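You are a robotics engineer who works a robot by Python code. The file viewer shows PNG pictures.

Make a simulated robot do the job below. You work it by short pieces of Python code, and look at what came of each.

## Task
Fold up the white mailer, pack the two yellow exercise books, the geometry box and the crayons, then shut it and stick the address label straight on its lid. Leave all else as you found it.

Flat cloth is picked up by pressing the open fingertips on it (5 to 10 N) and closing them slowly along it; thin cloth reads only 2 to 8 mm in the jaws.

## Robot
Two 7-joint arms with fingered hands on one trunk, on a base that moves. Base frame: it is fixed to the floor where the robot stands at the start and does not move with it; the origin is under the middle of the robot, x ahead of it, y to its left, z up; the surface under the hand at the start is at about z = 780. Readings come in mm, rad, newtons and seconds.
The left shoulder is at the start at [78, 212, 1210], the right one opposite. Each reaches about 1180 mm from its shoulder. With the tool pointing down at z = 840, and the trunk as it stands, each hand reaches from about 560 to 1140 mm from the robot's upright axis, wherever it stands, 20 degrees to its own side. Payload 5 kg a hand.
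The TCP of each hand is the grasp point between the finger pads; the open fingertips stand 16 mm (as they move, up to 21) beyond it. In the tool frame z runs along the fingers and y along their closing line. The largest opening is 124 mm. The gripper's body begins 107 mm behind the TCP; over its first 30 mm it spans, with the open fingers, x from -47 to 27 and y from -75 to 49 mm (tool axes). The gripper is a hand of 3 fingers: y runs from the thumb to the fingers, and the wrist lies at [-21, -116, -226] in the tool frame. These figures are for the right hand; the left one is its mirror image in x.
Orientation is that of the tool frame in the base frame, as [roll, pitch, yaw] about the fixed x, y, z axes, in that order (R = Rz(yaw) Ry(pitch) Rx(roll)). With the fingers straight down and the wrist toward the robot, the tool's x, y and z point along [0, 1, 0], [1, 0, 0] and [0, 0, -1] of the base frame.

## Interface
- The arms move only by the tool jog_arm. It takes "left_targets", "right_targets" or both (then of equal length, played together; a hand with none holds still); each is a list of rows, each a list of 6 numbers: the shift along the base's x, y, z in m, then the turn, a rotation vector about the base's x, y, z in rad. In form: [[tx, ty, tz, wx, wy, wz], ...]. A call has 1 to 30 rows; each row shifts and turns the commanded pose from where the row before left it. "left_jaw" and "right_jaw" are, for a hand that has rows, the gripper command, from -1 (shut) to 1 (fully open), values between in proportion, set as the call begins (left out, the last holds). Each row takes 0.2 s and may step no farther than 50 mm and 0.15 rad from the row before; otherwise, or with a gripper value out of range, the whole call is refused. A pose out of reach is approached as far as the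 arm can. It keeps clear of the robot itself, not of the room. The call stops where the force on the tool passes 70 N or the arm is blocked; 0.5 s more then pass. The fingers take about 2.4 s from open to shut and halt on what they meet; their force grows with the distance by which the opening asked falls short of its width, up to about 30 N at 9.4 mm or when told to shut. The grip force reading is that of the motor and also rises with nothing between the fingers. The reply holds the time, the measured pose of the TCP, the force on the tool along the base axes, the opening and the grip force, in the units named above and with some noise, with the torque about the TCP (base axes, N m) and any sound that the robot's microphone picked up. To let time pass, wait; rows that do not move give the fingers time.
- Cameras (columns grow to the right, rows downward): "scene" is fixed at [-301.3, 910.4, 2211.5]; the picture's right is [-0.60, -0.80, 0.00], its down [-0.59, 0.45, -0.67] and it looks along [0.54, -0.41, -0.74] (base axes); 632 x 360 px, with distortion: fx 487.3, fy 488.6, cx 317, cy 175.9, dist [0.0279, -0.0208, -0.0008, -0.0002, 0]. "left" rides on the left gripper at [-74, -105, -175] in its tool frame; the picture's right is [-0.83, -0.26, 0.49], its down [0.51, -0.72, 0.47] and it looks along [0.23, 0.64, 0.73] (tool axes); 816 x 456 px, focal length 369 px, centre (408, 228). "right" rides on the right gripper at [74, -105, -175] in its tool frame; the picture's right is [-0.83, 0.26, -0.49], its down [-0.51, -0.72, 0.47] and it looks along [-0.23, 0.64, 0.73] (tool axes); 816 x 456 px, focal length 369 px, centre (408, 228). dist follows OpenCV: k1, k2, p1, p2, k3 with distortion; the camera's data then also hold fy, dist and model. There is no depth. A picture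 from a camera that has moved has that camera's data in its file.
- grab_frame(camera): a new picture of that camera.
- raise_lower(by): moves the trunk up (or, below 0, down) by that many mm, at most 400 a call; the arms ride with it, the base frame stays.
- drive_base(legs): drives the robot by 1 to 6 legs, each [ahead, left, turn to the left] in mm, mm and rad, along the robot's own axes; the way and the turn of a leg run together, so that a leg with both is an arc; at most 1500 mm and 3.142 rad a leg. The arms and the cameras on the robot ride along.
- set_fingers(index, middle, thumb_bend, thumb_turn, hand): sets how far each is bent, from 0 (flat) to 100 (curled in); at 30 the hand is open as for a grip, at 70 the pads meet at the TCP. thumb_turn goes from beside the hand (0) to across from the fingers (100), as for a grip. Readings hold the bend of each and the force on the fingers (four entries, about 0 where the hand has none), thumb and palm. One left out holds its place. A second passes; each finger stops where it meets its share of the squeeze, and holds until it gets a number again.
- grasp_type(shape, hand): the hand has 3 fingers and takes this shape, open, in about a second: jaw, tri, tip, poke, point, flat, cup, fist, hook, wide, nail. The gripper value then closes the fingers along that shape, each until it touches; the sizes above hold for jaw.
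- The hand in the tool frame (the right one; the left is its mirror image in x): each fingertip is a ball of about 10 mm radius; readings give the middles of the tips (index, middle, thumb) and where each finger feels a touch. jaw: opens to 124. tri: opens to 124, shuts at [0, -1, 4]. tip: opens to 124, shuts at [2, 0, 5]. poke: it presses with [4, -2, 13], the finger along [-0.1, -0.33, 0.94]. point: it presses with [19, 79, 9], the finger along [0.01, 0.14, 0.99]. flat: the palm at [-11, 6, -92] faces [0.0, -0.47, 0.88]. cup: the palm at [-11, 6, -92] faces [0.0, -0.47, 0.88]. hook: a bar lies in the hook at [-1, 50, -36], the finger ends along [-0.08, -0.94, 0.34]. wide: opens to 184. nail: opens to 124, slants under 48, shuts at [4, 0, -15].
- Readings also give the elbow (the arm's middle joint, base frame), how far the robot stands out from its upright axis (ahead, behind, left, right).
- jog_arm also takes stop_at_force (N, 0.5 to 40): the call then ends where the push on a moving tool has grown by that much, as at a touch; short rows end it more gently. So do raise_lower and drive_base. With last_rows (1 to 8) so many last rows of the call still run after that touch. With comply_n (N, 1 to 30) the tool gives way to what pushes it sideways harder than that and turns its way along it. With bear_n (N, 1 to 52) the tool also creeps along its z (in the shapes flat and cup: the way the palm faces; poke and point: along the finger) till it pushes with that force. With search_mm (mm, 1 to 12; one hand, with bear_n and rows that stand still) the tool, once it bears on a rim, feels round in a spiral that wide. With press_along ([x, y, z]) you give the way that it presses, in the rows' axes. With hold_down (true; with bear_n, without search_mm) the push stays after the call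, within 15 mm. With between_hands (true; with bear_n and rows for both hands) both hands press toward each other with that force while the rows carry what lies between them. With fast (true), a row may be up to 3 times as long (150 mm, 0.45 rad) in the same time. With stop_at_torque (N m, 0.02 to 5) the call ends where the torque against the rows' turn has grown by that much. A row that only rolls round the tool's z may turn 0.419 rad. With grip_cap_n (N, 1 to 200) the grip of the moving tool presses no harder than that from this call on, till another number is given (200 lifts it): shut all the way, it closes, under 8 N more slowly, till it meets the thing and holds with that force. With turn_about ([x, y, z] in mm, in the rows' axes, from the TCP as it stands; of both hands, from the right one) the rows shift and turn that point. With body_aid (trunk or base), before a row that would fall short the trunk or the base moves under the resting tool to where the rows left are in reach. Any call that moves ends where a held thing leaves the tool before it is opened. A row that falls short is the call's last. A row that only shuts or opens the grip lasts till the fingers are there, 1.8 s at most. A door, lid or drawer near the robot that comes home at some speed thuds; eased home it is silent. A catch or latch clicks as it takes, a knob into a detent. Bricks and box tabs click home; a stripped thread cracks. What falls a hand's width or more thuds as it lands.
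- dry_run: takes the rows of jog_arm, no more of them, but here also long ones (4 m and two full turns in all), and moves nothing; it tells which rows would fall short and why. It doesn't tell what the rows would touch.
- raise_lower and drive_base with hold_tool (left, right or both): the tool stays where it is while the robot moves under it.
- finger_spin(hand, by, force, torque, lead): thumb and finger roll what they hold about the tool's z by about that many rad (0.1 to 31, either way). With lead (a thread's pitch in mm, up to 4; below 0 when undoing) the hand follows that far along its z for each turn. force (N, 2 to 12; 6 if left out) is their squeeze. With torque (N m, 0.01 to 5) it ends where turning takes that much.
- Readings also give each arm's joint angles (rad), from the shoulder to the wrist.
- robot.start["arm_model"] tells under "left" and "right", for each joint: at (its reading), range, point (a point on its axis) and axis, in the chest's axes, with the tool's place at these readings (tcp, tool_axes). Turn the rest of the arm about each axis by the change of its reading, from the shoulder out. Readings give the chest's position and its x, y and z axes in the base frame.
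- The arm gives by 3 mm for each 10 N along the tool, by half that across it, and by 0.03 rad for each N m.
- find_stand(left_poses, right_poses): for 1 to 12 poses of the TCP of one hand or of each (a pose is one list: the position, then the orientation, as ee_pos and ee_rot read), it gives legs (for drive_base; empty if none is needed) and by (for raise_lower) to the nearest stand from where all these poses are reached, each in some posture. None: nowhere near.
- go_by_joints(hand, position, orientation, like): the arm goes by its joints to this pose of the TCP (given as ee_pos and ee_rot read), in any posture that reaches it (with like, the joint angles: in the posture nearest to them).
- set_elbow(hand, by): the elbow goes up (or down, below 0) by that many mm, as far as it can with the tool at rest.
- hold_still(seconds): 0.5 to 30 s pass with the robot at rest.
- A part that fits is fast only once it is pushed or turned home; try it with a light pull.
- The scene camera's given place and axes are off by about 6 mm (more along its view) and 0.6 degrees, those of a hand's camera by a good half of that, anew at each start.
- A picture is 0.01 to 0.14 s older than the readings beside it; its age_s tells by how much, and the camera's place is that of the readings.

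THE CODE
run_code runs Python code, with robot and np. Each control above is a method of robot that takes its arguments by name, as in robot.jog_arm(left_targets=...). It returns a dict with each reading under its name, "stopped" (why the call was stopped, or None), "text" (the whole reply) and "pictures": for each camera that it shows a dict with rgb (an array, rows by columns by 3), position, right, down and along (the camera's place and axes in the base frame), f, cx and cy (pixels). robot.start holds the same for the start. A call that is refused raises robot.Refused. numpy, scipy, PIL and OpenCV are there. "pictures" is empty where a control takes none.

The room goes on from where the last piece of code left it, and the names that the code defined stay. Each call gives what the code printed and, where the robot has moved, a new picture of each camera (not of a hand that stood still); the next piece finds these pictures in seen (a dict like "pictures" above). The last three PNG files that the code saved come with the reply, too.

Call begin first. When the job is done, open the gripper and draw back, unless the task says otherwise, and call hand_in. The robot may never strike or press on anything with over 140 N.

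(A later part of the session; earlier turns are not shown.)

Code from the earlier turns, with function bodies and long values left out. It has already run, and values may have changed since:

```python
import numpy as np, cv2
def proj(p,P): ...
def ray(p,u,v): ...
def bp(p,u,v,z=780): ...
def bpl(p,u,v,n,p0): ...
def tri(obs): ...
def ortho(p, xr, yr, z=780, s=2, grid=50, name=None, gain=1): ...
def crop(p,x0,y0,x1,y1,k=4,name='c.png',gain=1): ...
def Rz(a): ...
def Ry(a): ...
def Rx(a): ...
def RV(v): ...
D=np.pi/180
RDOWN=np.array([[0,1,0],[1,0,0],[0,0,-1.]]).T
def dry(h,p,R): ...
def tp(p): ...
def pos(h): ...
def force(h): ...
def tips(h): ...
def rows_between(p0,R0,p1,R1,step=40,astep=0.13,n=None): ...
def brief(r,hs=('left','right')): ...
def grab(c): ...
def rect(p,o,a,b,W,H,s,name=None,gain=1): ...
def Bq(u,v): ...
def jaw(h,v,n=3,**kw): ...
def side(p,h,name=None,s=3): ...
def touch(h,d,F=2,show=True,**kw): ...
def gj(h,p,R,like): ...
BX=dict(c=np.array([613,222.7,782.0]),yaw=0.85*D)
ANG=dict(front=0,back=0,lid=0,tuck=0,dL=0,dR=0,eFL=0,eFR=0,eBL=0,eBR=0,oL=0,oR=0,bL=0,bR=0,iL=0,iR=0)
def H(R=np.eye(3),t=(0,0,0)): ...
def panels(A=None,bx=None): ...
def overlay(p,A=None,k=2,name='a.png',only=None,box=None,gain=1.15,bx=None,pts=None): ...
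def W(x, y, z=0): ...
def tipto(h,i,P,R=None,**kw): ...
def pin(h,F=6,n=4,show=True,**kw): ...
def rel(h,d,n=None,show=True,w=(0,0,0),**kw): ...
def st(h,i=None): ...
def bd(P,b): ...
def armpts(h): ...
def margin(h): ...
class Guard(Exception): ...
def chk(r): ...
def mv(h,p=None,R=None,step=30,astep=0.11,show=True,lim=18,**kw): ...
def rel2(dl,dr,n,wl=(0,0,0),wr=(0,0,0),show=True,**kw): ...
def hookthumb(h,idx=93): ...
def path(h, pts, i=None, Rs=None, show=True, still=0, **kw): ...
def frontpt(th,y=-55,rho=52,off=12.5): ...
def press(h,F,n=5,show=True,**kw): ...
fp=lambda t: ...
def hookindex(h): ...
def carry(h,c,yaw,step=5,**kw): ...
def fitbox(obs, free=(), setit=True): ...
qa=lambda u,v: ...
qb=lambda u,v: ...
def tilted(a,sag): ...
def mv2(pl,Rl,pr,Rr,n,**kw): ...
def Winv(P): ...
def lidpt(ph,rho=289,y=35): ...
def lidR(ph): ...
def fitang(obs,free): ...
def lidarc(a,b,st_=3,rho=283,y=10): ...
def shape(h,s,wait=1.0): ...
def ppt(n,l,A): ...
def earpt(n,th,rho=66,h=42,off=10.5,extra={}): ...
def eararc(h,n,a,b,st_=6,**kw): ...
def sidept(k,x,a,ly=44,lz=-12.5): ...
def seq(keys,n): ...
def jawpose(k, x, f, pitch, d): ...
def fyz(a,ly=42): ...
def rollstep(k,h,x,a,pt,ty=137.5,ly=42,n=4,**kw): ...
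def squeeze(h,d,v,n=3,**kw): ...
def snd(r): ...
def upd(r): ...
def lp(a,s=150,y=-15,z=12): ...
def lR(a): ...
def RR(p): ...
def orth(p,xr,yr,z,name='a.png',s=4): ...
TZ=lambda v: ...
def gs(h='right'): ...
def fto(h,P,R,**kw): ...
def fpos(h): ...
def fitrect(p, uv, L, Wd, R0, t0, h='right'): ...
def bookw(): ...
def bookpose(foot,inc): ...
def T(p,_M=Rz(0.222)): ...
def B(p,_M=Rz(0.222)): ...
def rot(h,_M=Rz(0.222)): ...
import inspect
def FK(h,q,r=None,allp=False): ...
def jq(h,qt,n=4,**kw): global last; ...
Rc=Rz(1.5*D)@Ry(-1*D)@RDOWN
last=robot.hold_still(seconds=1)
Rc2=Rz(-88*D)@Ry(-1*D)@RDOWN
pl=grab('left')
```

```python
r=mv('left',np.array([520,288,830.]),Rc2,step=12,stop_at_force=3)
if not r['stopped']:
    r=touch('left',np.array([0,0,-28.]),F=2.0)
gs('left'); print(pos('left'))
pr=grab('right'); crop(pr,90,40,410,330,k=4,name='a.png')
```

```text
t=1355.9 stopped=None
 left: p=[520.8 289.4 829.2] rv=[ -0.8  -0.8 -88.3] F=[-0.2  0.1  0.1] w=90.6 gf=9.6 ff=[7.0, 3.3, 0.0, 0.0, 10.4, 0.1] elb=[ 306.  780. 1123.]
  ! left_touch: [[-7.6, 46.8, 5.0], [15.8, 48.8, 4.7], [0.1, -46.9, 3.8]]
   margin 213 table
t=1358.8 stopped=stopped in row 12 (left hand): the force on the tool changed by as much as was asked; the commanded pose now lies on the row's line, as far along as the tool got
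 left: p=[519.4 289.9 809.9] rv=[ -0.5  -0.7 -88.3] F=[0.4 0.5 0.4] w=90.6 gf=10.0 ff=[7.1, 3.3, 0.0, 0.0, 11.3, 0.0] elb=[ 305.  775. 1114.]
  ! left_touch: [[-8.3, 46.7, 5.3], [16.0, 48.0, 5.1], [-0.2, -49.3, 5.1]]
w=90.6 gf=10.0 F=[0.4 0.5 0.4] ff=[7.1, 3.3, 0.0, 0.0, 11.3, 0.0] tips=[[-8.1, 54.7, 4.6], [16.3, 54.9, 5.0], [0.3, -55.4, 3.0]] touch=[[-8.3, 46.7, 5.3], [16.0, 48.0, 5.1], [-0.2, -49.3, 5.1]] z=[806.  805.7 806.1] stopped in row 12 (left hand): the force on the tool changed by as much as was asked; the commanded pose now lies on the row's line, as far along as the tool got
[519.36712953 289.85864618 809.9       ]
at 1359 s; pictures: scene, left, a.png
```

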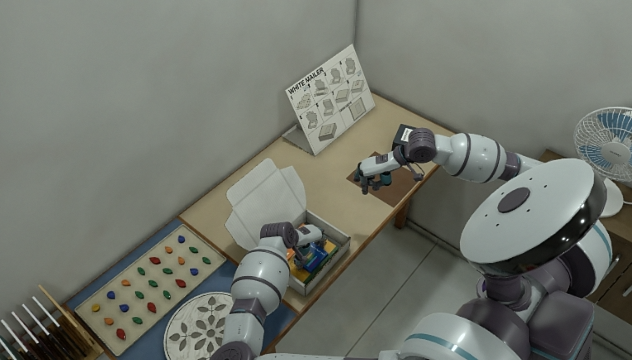

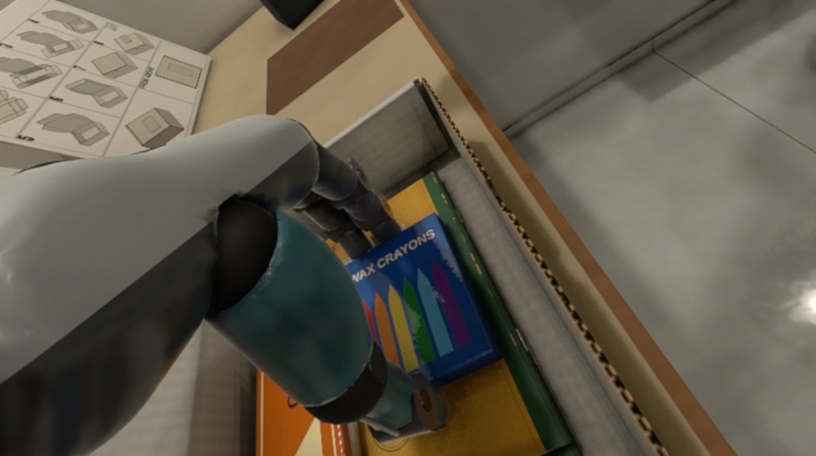

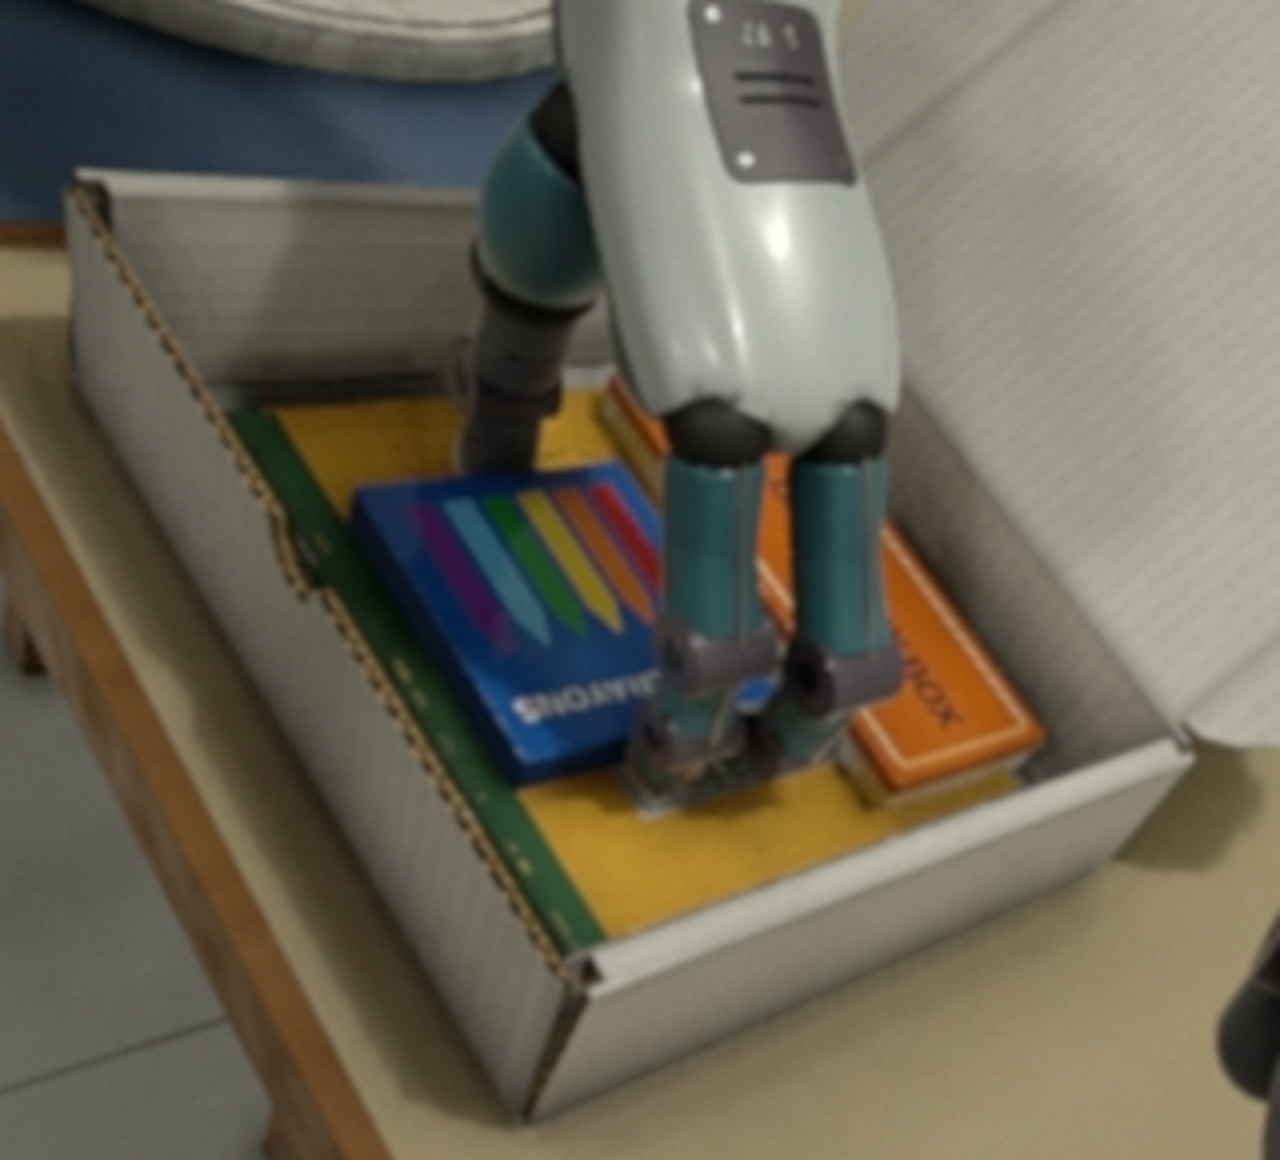

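```python
r=jaw('left',0.72,4,grip_cap_n=20)
gs('left')
r=rel('left',np.array([0,0,90.]),6,show=False)
r=mv('left',np.array([470,520,980.]),Rz(-45*D)@Ry(-10*D)@RDOWN,step=25,astep=0.08)
pr=grab('right'); pl=grab('left')
overlay(pr,ANG,k=2,name='a.png'); overlay(pl,ANG,k=2,name='b.png')
```

```text
w=106.5 gf=0.2 F=[ 0.1 -0.6 -0.3] ff=[0.0, 0.0, 0.0, 0.0, 0.0, 0.0] tips=[[-8.2, 62.3, 5.2], [16.6, 63.4, 5.4], [0.3, -65.5, 2.6]] touch=None z=[805.9 805.8 806.4] 
t=1365.3 stopped=None
 left: p=[469.  519.3 978.6] rv=[ -4.2  -9.8 -44.7] F=[-0.   0.4 -0.4] w=106.5 gf=0.1 ff=[0.0, 0.0, 0.0, 0.1, 0.0, 0.1] elb=[ 110.  998. 1212.]
   margin 345 table
at 1365 s; pictures: scene, left, a.png, b.png
```

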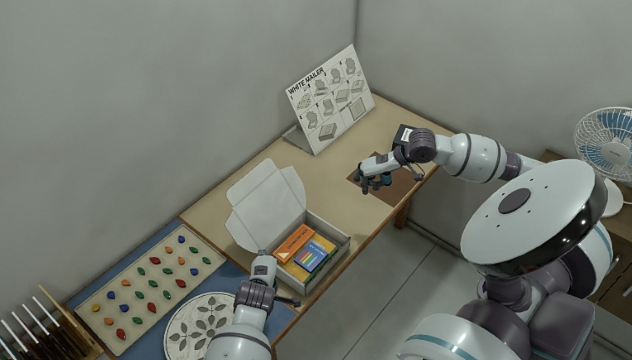

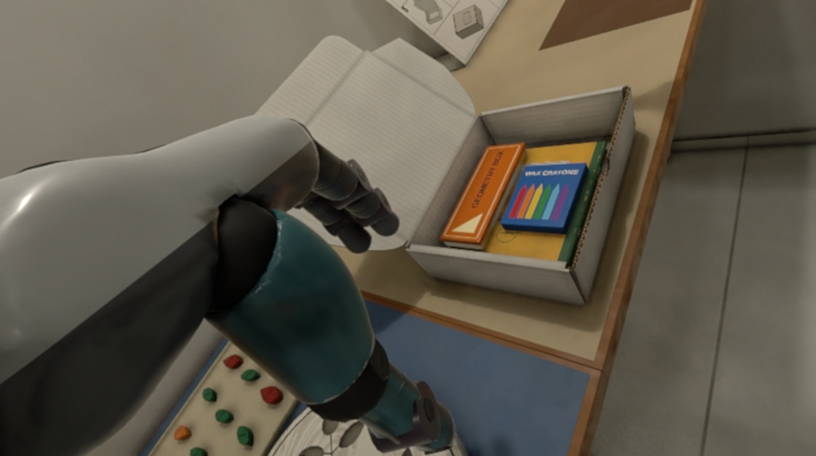

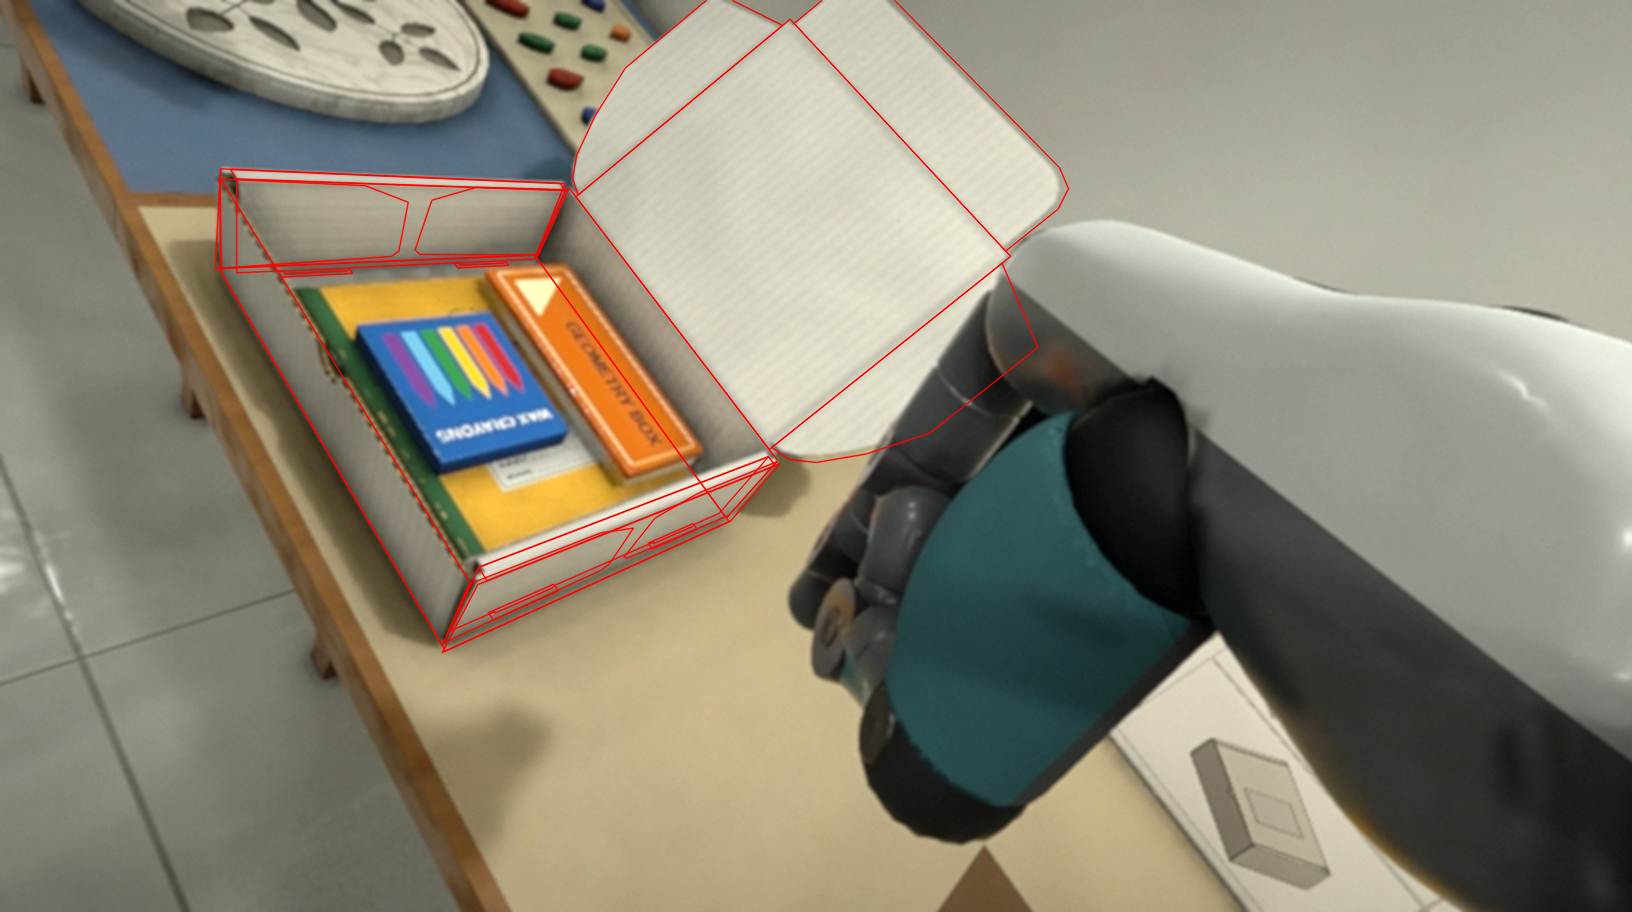

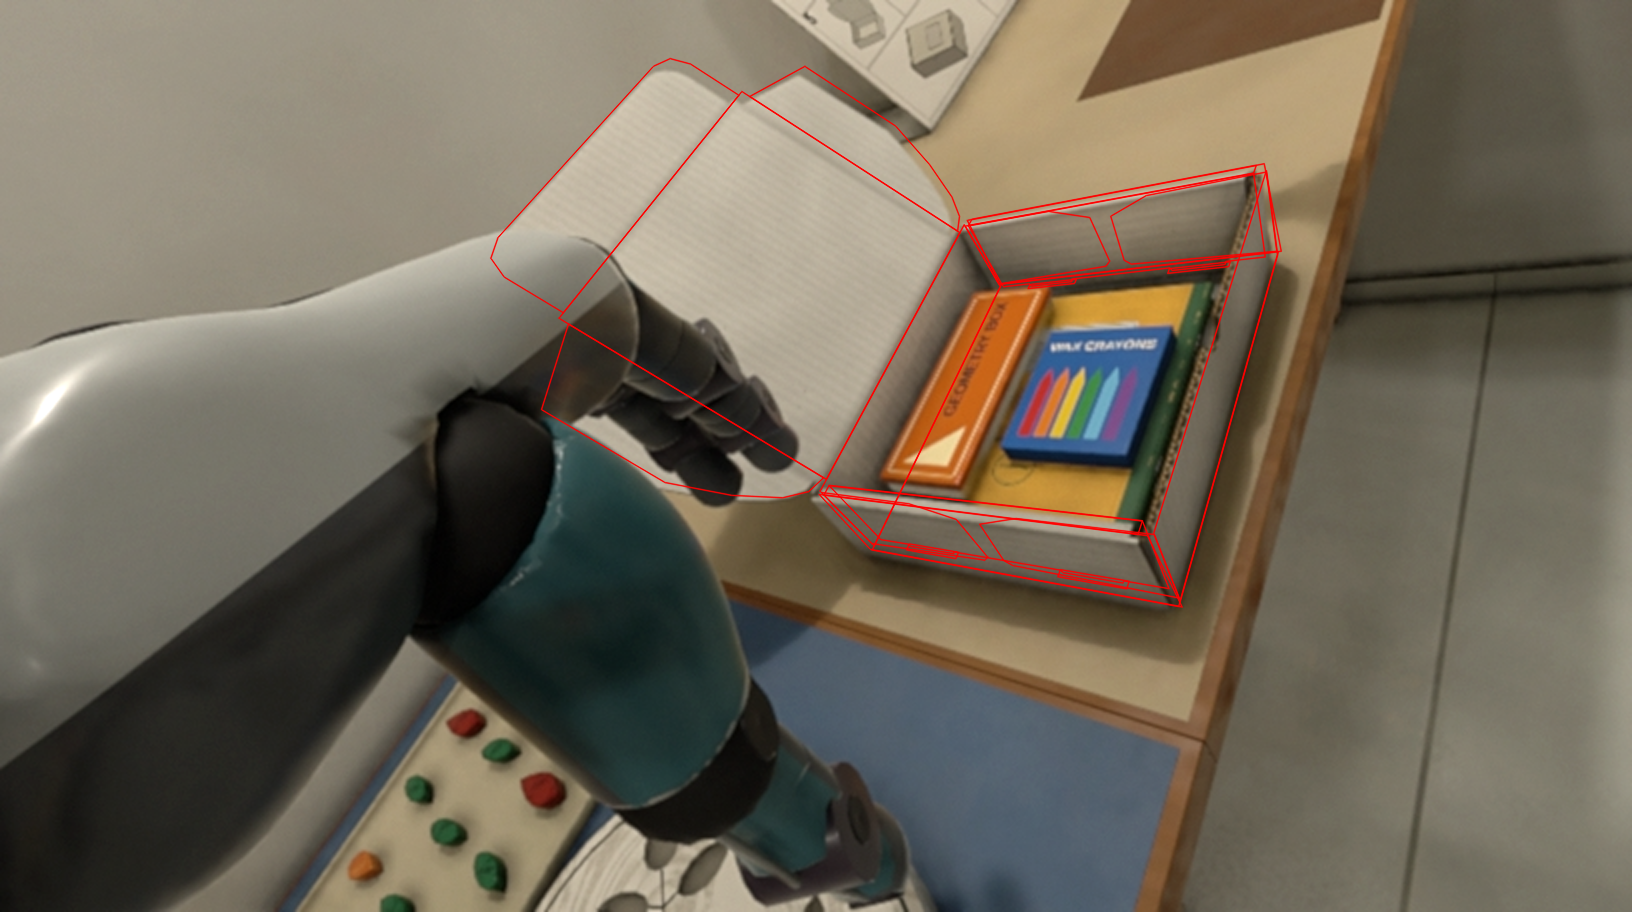

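```python
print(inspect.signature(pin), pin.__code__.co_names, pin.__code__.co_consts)
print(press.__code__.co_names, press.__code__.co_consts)
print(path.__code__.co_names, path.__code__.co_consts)
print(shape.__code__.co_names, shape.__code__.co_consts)
BX['c']=np.array([543.,285.,782.])
print('hinge',ppt('lid',(0,0,0),ANG), ppt('lid',(150,0,0),ANG), ppt('lid',(0,50,0),ANG), lp(53,150,0,0))
def LP(a,s,y,n=0,hx=97.,hz=63.5):
    a=a*D
    u=np.array([-np.cos(a),0,np.sin(a)]); m=np.array([-np.sin(a),0,-np.cos(a)])
    v=np.array([hx,y,hz])+s*u+n*m
    return W(*v)
print(LP(127,150,0,hx=98.8))
for a,pit in [(127,5),(110,5),(90,0)]:
    P=LP(a,215,80); print(a,P); dry('right',P,Rz(2*D)@Ry(pit*D)@RDOWN)
```

```text
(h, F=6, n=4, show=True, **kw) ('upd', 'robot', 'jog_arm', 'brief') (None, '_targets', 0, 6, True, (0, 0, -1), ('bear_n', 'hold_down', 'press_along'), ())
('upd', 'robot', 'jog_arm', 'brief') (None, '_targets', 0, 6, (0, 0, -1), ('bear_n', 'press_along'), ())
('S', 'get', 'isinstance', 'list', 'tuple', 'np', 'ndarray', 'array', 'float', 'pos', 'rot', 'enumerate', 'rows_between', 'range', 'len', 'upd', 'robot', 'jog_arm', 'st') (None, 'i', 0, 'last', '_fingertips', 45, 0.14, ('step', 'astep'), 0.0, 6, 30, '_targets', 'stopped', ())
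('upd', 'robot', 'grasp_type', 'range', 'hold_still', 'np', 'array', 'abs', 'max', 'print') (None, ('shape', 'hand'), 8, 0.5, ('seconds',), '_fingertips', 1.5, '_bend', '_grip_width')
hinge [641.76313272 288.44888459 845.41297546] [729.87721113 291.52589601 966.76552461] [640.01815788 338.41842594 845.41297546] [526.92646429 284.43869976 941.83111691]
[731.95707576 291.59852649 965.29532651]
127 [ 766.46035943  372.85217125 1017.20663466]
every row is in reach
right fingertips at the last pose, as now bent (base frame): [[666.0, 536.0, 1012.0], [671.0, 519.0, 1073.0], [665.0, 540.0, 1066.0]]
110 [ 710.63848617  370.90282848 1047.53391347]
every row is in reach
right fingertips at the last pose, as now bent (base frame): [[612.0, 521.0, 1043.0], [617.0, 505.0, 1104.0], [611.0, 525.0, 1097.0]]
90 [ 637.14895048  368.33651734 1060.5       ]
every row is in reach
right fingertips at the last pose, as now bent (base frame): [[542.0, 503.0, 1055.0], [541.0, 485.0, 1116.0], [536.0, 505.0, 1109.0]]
at 1365 s; pictures: scene
```

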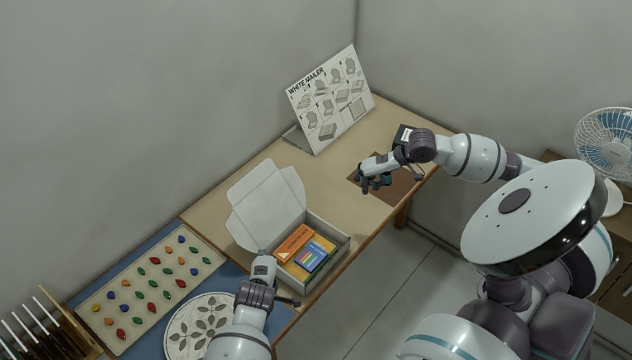

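```python
shape('left','poke')
Rh=Rz(-80*D)@Ry(-20*D)@RDOWN
tipto('left',0,np.array([520,298,890.]),Rh,step=25,astep=0.08)
tipto('left',0,np.array([520,298,832.]),Rh,step=12,stop_at_force=3)
r=touch('left',np.array([0,0,-18.]),F=2.0)
r=pin('left',6)
shape('right','jaw')
Rq=Rz(2*D)@Ry(5*D)@RDOWN
r=mv('right',np.array([560,120,1100.]),Rz(15*D)@Ry(-3*D)@RDOWN,step=25,right_jaw=0.1,grip_cap_n=20)
r=mv('right',np.array([765,362,1095.]),Rq,step=25)
gs('right'); print(r['right_joint angles'])
pr=grab('right'); overlay(pr,ANG,k=2,name='a.png')
```

```text
poke [[-5.6, 1.2, 2.6], [12.6, -3.9, -55.9], [-8.5, -4.1, -50.5]] [71.0, 93.0, 100.0, 100.0] 0.0
t=1371.9 stopped=None
 left: p=[525.8 300.9 890.8] rv=[-14.2 -16.5 -79.2] F=[-0.4 -0.3 -0.6] w=0.0 gf=0.0 ff=[0.0, 0.1, 0.0, 0.1, 0.1, 0.0] elb=[ 256.  844. 1114.]
   margin 218 table
t=1375.1 stopped=None
 left: p=[525.5 301.  836.2] rv=[-13.8 -16.4 -79.3] F=[-0.6 -0.7 -0.6] w=0.0 gf=0.1 ff=[0.0, 0.0, 0.1, 0.1, 0.0, 0.0] elb=[ 249.  837. 1085.]
   margin 171 table
t=1377.7 stopped=stopped in row 9 (left hand): the force on the tool changed by as much as was asked; the commanded pose now lies on the row's line, as far along as the tool got
 left: p=[524.5 301.4 820.7] rv=[-13.8 -16.4 -79.3] F=[ 0.6 -0.1 -0.2] w=0.0 gf=0.1 ff=[0.0, 0.0, 0.0, 0.0, 0.1, 0.0] elb=[ 247.  830. 1083.]
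   >> left_still pressing with: 6
t=1378.9 stopped=None
 left: p=[524.9 300.4 820.6] rv=[-14.  -16.8 -79.3] F=[-0.6 -0.2  7.4] w=0.0 gf=0.1 ff=[6.8, 0.1, 0.0, 0.1, 0.0, 0.1] elb=[ 250.  831. 1079.]
  ! left_touch: [[-8.6, 5.3, 14.8], -, -]
   >> left_still pressing with: 6
   >> left_still pressing with: 6
   >> left_still pressing with: 6
jaw [[9.3, 70.9, 4.2], [-16.3, 70.8, 3.7], [-0.5, -71.7, 2.0]] [30.0, 30.0, 33.0, 97.0] 118.1
   >> left_still pressing with: 6
   >> left_still pressing with: 6
   >> left_still pressing with: 6
   >> left_still pressing with: 6
t=1385.0 stopped=None
 right: p=[ 562.1  121.6 1103.3] rv=[ 0.4 -2.7 15.3] F=[-0.5 -0.8 -0.3] w=68.7 gf=0.0 ff=[0.0, 0.0, 0.0, 0.0, 0.1, 0.1] elb=[ 172. -184. 1079.]
  ! left_touch: [[-7.2, 3.2, 13.2], -, -]
   margin 182 fan
   >> left_still pressing with: 6
   >> left_still pressing with: 6
t=1389.5 stopped=None
 right: p=[ 762.1  360.2 1092.1] rv=[-0.1  4.7  1.7] F=[ 0.4  0.2 -0.5] w=68.7 gf=0.2 ff=[0.1, 0.0, 0.0, 0.0, 0.1, 0.0] elb=[ 360.   78. 1138.]
  ! left_touch: [[-8.7, 5.0, 15.5], -, -]
   margin 291 table
w=68.7 gf=0.2 F=[ 0.4  0.2 -0.5] ff=[0.1, 0.0, 0.0, 0.0, 0.1, 0.0] tips=[[7.7, 44.3, 4.3], [-15.0, 43.2, 4.8], [-0.2, -45.5, 3.9]] touch=None z=[1084.2 1083.8 1091.9] 
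[1.489, 0.192, -0.777, 1.309, 0.536, -1.618, 0.635]
at 1389 s; pictures: scene, right, left, a.png
```

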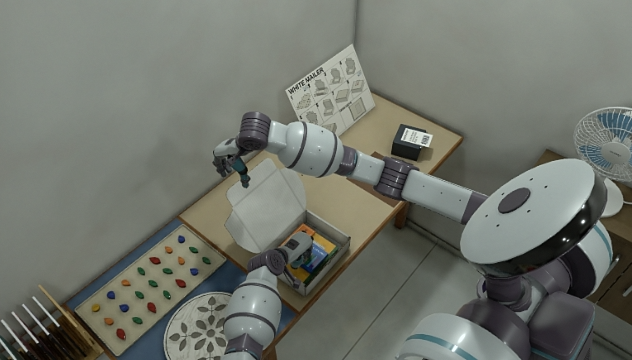

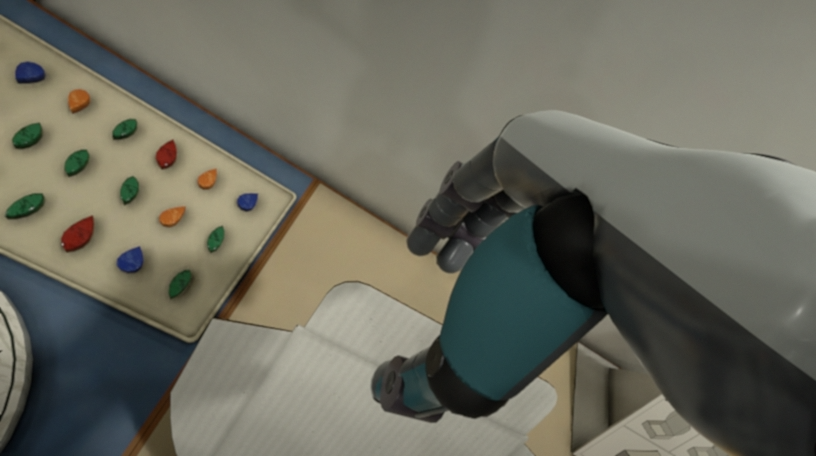

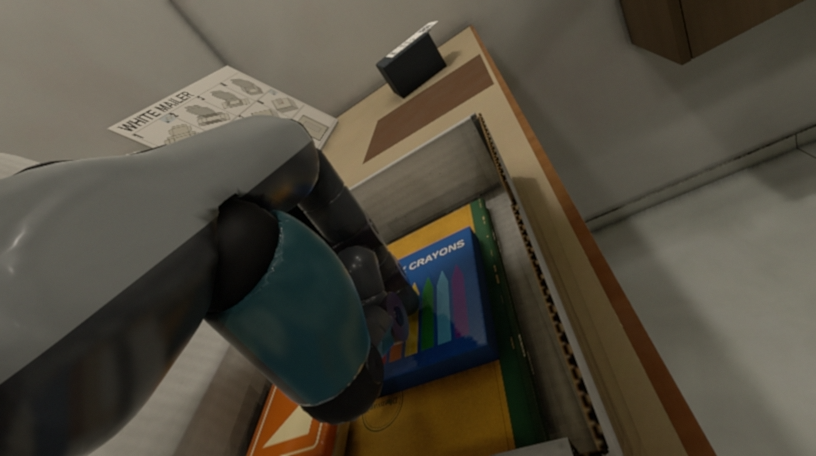

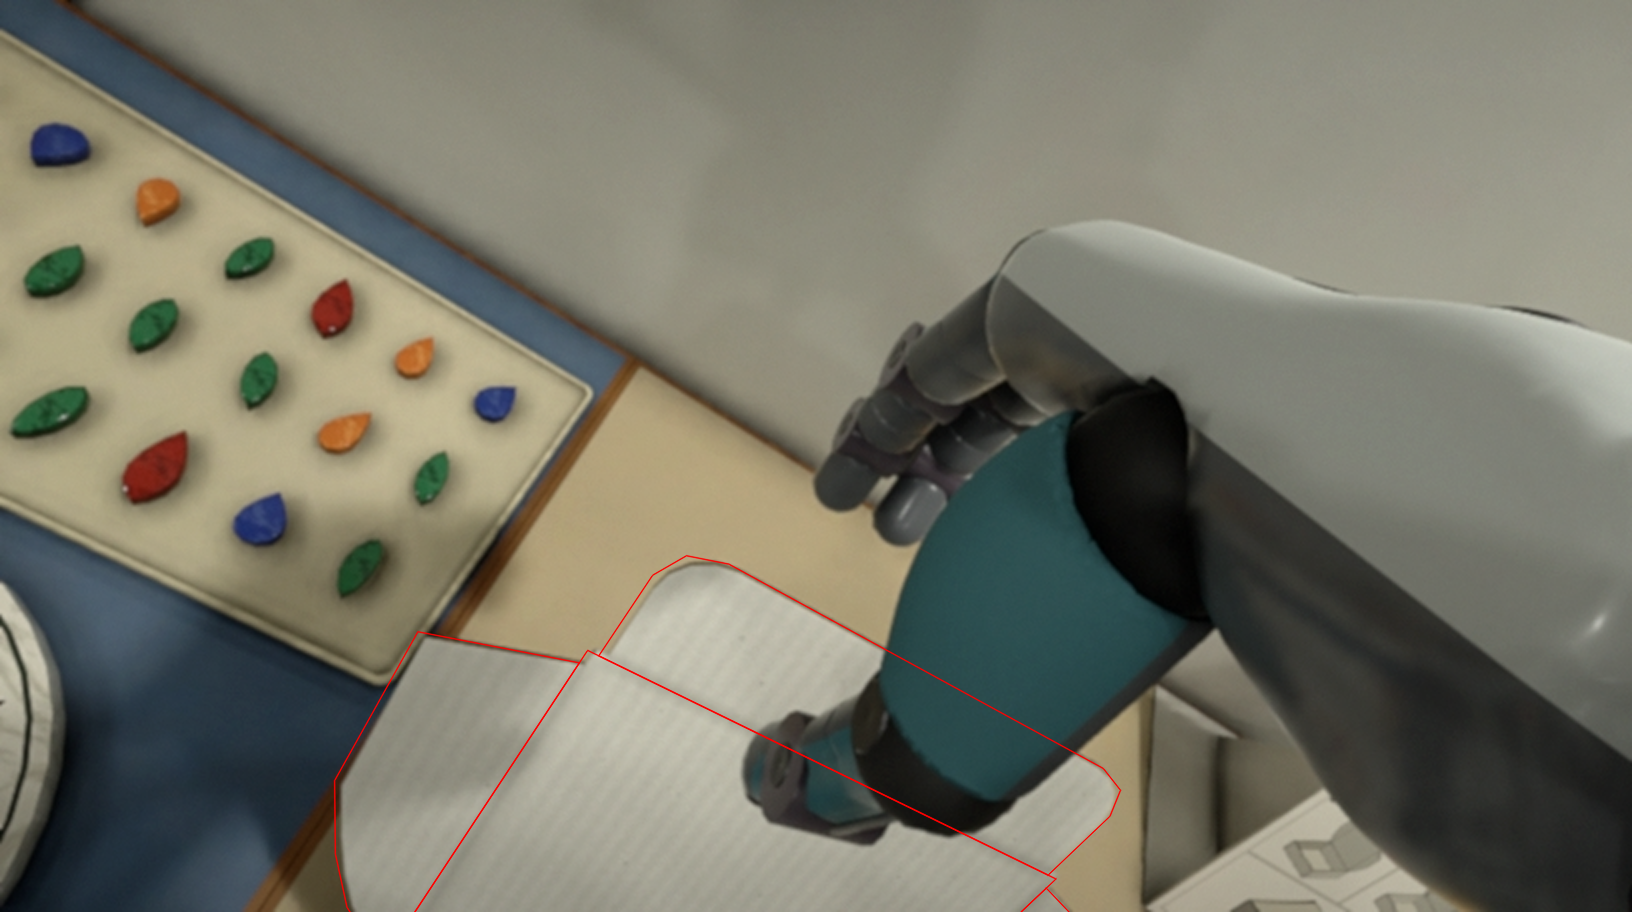

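```python
yq=78
P=LP(127,222,yq,-11.5,hx=98.8); print(P)
r=fto('right',P+np.array([26,0,0]),Rq,step=12,stop_at_force=3)
print(fpos('right'))
for a in [127,118,109,100,91]:
    P=LP(a,222,yq,-11.5,hx=98.8 if a>115 else 97)
    r=fto('right',P,Rz(2*D)@Ry((5 if a>105 else 1)*D)@RDOWN,step=8,show=False)
    print(a,np.round(fpos('right')),np.round(force('right'),1),r['right_finger forces'],r.get('right_touch'),r['stopped'])
pr=grab('right'); A=dict(ANG); A['back']=89; A['lid']=0; overlay(pr,A,k=2,name='a.png')
```

```text
[ 781.71791434  371.38375772 1015.87621046]
   >> left_still pressing with: 6
t=1393.5 stopped=None
 right: p=[ 766.4  373.7 1025. ] rv=[-0.1  5.2  1.8] F=[ 0.6 -0.8  0.6] w=68.7 gf=0.1 ff=[0.0, 0.0, 0.0, 0.1, 0.1, 0.0] elb=[ 347.   89. 1108.]
  ! left_touch: [[-11.7, -8.2, 11.8], -, -]
   margin 264 table
[ 809.64952158  371.46742849 1016.51064873]
   >> left_still pressing with: 6
127 [ 782.  370. 1015.] [0.6 0.1 0.5] [0.0, 0.1, 0.0, 0.0, 0.0, 0.0] None None
   >> left_still pressing with: 6
118 [ 753.  371. 1038.] [ 0.  -0.4  0.4] [0.2, 0.0, 0.1, 0.1, 0.0, 0.0] None None
   >> left_still pressing with: 6
109 [ 721.  369. 1052.] [ 0.2 -0.2  0.3] [0.3, 0.2, 0.0, 0.0, 0.0, 0.0] None None
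   >> left_still pressing with: 6
100 [ 687.  370. 1063.] [ 0.  -0.4  0. ] [0.4, 0.2, 0.0, 0.0, 0.0, 0.1] [[8.1, 35.6, 2.6], None, None] None
   >> left_still pressing with: 6
91 [ 652.  366. 1066.] [ 0.  -0.4  0.3] [0.2, 0.3, 0.1, 0.0, 0.0, 0.0] None None
at 1401 s; pictures: scene, right, a.png
```

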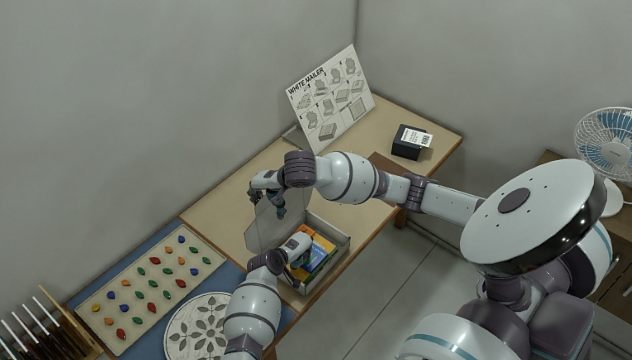

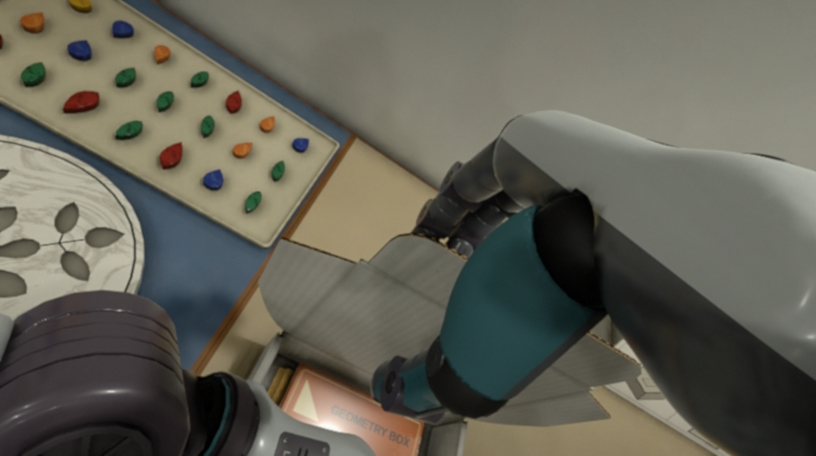

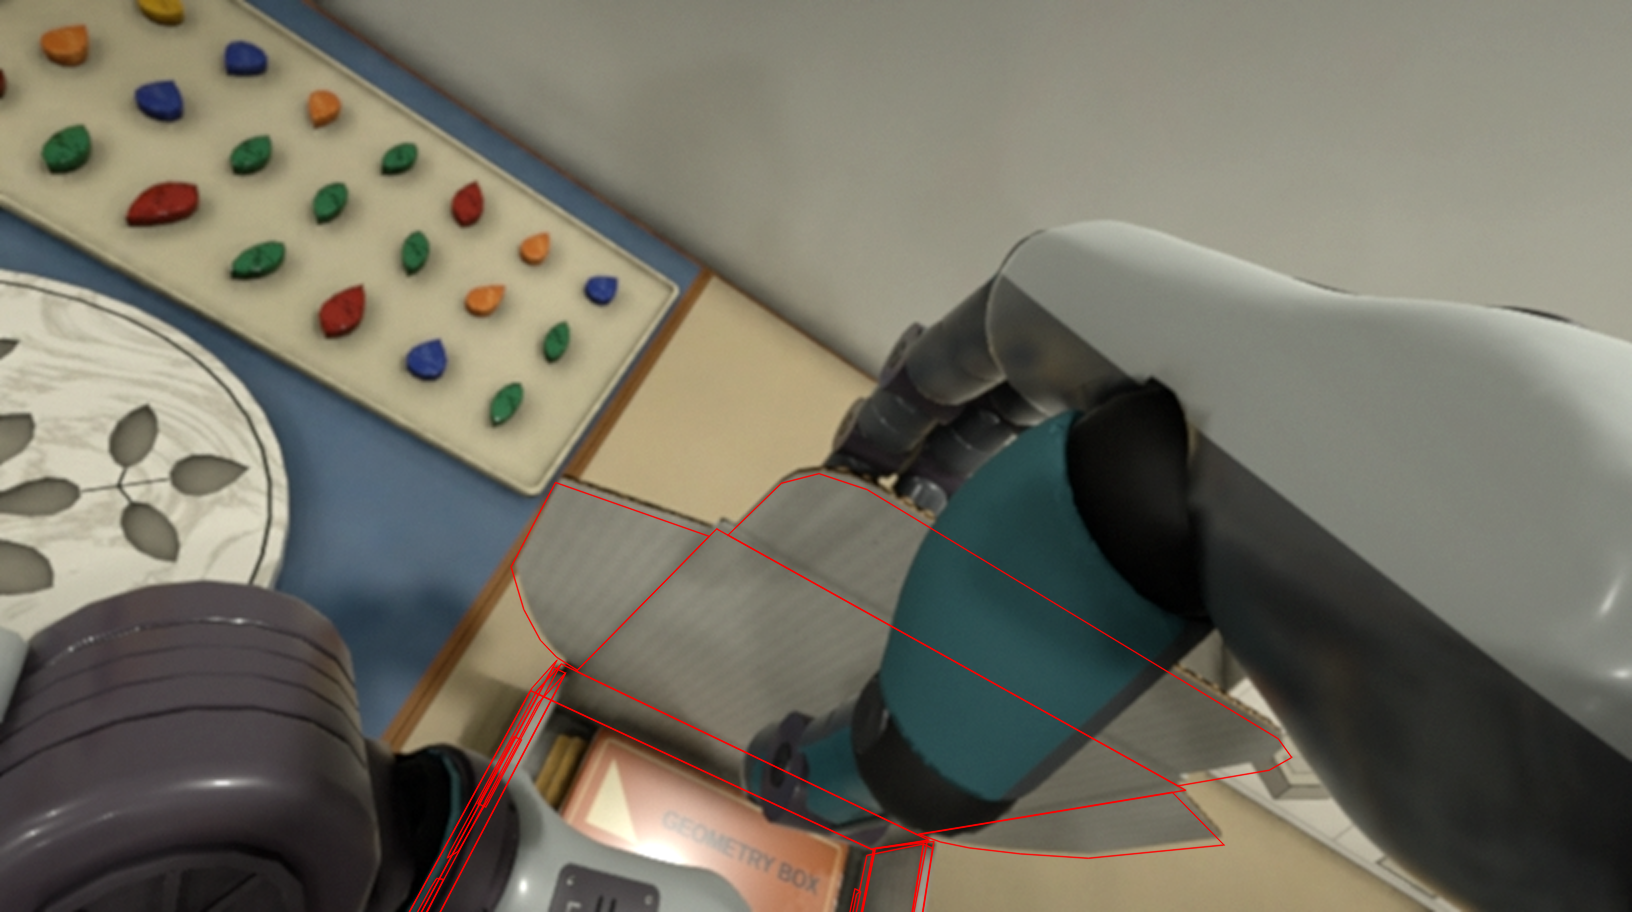

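```python
R0q=Rz(2*D)@RDOWN
r=fto('right',LP(90,182,78,-13),R0q,step=10,show=False)
r=mv('right',LP(90,186,81,0),R0q,step=6,right_jaw=-0.6,grip_cap_n=18,show=False)
r=jaw('right',-1,4)
gs('right'); print(Winv(pos('right')))
r=rel('left',np.array([0,10,70.]),5,show=False)
r=mv('left',np.array([520,480,930.]),Rz(-80*D)@Ry(-20*D)@RDOWN,step=25)
def Rside(sg,yaw=0,dip=20):
    # finger pointing inboard (sg=+1: left hand on the left side), tool y ahead
    return Rz((2+sg*yaw)*D)@Rx(-sg*(90-dip)*D)@RDOWN
Rf=Rside(1,10,25); print(np.round(Rf,2))
def flapP(th,sg,s=135,w=42,a=90,off=11.5):
    t=th*D
    y=112.5+w*np.cos(t)+off*np.sin(t); n=w*np.sin(t)-off*np.cos(t)
    return LP(a,s,sg*y,n)
for th in [-20,0,60,115]:
    P=flapP(th,1); print(th,np.round(P)); dry('left',P,Rf)
```

```text
>> left_still pressing with: 6
   >> left_still pressing with: 6
   >> left_still pressing with: 6
w=11.2 gf=18.2 F=[ 1.3 -0.2  4.3] ff=[10.2, 0.0, 0.0, 0.0, 9.7, 0.0] tips=[[9.5, 10.0, 4.3], [-14.7, 13.0, 2.1], [1.9, -8.3, 0.4]] touch=[[9.4, 3.2, 3.0], None, [2.0, 0.5, 1.1]] z=[1028.1 1030.3 1032. ] 
[ 98.25848176  82.47623551 250.4       ]
t=1408.5 stopped=None
 left: p=[521.1 482.6 930.3] rv=[-13.8 -16.6 -79.2] F=[ 0.4 -0.2 -0.6] w=0.0 gf=0.1 ff=[0.1, 0.1, 0.0, 0.0, 0.0, 0.0] elb=[ 170.  948. 1147.]
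  ! right_touch: [[8.1, 3.0, 4.3], [-15.0, 3.4, 3.3], [1.9, 0.0, 1.8]]
   margin 256 table
[[-0.09  0.98  0.19]
 [ 0.41  0.21 -0.89]
 [-0.91  0.   -0.42]]
-20 [660. 437. 980.]
every row is in reach
left fingertips at the last pose, as now bent (base frame): [[551.0, 565.0, 983.0], [519.0, 619.0, 993.0], [526.0, 606.0, 1009.0]]
0 [646. 443. 980.]
every row is in reach
left fingertips at the last pose, as now bent (base frame): [[535.0, 568.0, 983.0], [504.0, 621.0, 993.0], [510.0, 608.0, 1009.0]]
60 [604. 431. 980.]
every row is in reach
left fingertips at the last pose, as now bent (base frame): [[497.0, 547.0, 983.0], [466.0, 600.0, 993.0], [472.0, 587.0, 1009.0]]
115 [593. 392. 980.]
every row is in reach
left fingertips at the last pose, as now bent (base frame): [[496.0, 506.0, 983.0], [465.0, 560.0, 993.0], [471.0, 547.0, 1009.0]]
at 1409 s; pictures: scene, right, left
```

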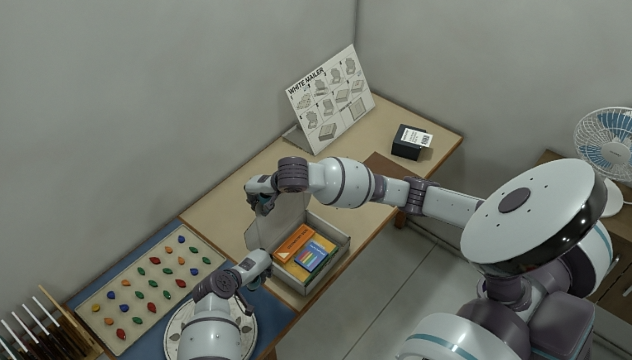

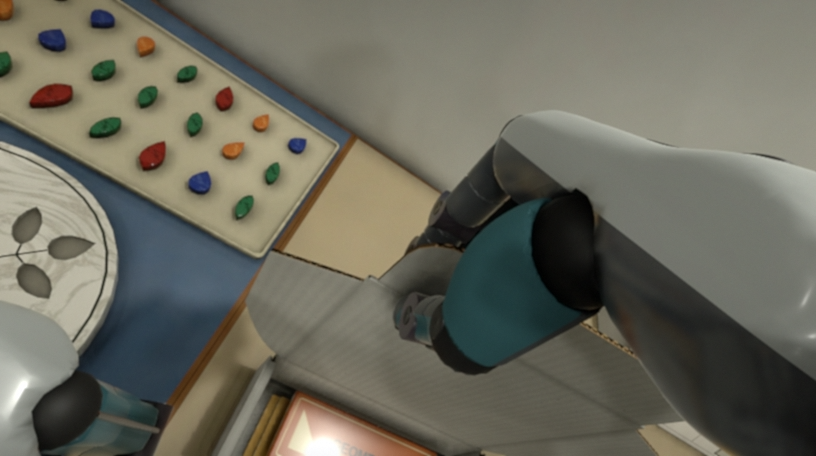

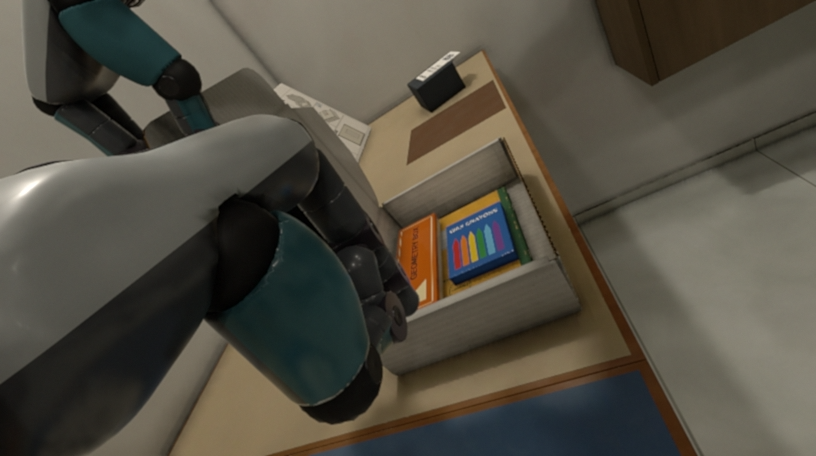

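```python
P=flapP(-20,1)
tipto('left',0,np.array([600,540,975.]),Rf,step=25,astep=0.08)
tipto('left',0,P+np.array([6,60,0]),Rf,step=20)
r=tipto('left',0,P,Rf,step=12,stop_at_force=3)
gs('right')
pr=grab('right'); pl=grab('left')
ANG['back']=88.5; ANG['lid']=1.5
overlay(pl,ANG,k=2,name='a.png'); overlay(pr,ANG,k=2,name='b.png')
```

```text
t=1414.7 stopped=None
 left: p=[594.2 542.7 976.3] rv=[-65.   -7.   11.2] F=[-0.2  0.7  0.1] w=0.0 gf=0.2 ff=[0.0, 0.0, 0.0, 0.0, 0.1, 0.1] elb=[ 131.  992. 1229.]
  ! right_touch: [[9.9, 3.4, 4.0], [-15.4, 2.6, 3.1], [3.0, 0.1, 2.2]]
   margin 216 table
t=1416.2 stopped=None
 left: p=[662.5 500.8 977.6] rv=[-64.6  -6.4  10.9] F=[0.7 0.8 0.5] w=0.0 gf=0.0 ff=[0.1, 0.0, 0.0, 0.0, 0.0, 0.0] elb=[ 201.  952. 1234.]
  ! right_touch: [[9.9, 2.5, 3.9], [-14.5, 3.6, 3.3], [2.9, -0.4, 2.1]]
   margin 220 table
t=1419.1 stopped=None
 left: p=[656.4 444.8 978.8] rv=[-64.8  -7.2  10.4] F=[ 1.   0.1 -0.3] w=0.0 gf=0.1 ff=[0.0, 0.0, 0.0, 0.0, 0.1, 0.0] elb=[ 232.  925. 1249.]
  ! right_touch: [[7.8, 3.7, 4.1], -, [2.0, 1.2, 2.2]]
   margin 218 table
w=6.8 gf=18.1 F=[ 0.6 -1.2  4. ] ff=[14.5, 0.2, 0.1, 0.0, 14.7, 0.0] tips=[[7.8, 9.9, 5.5], [-14.9, 13.3, 3.8], [1.9, -8.0, 1.2]] touch=[[7.8, 3.7, 4.1], None, [2.0, 1.2, 2.2]] z=[1028.5 1030.2 1032.8]
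at 1419 s; pictures: scene, left, a.png, b.png
```

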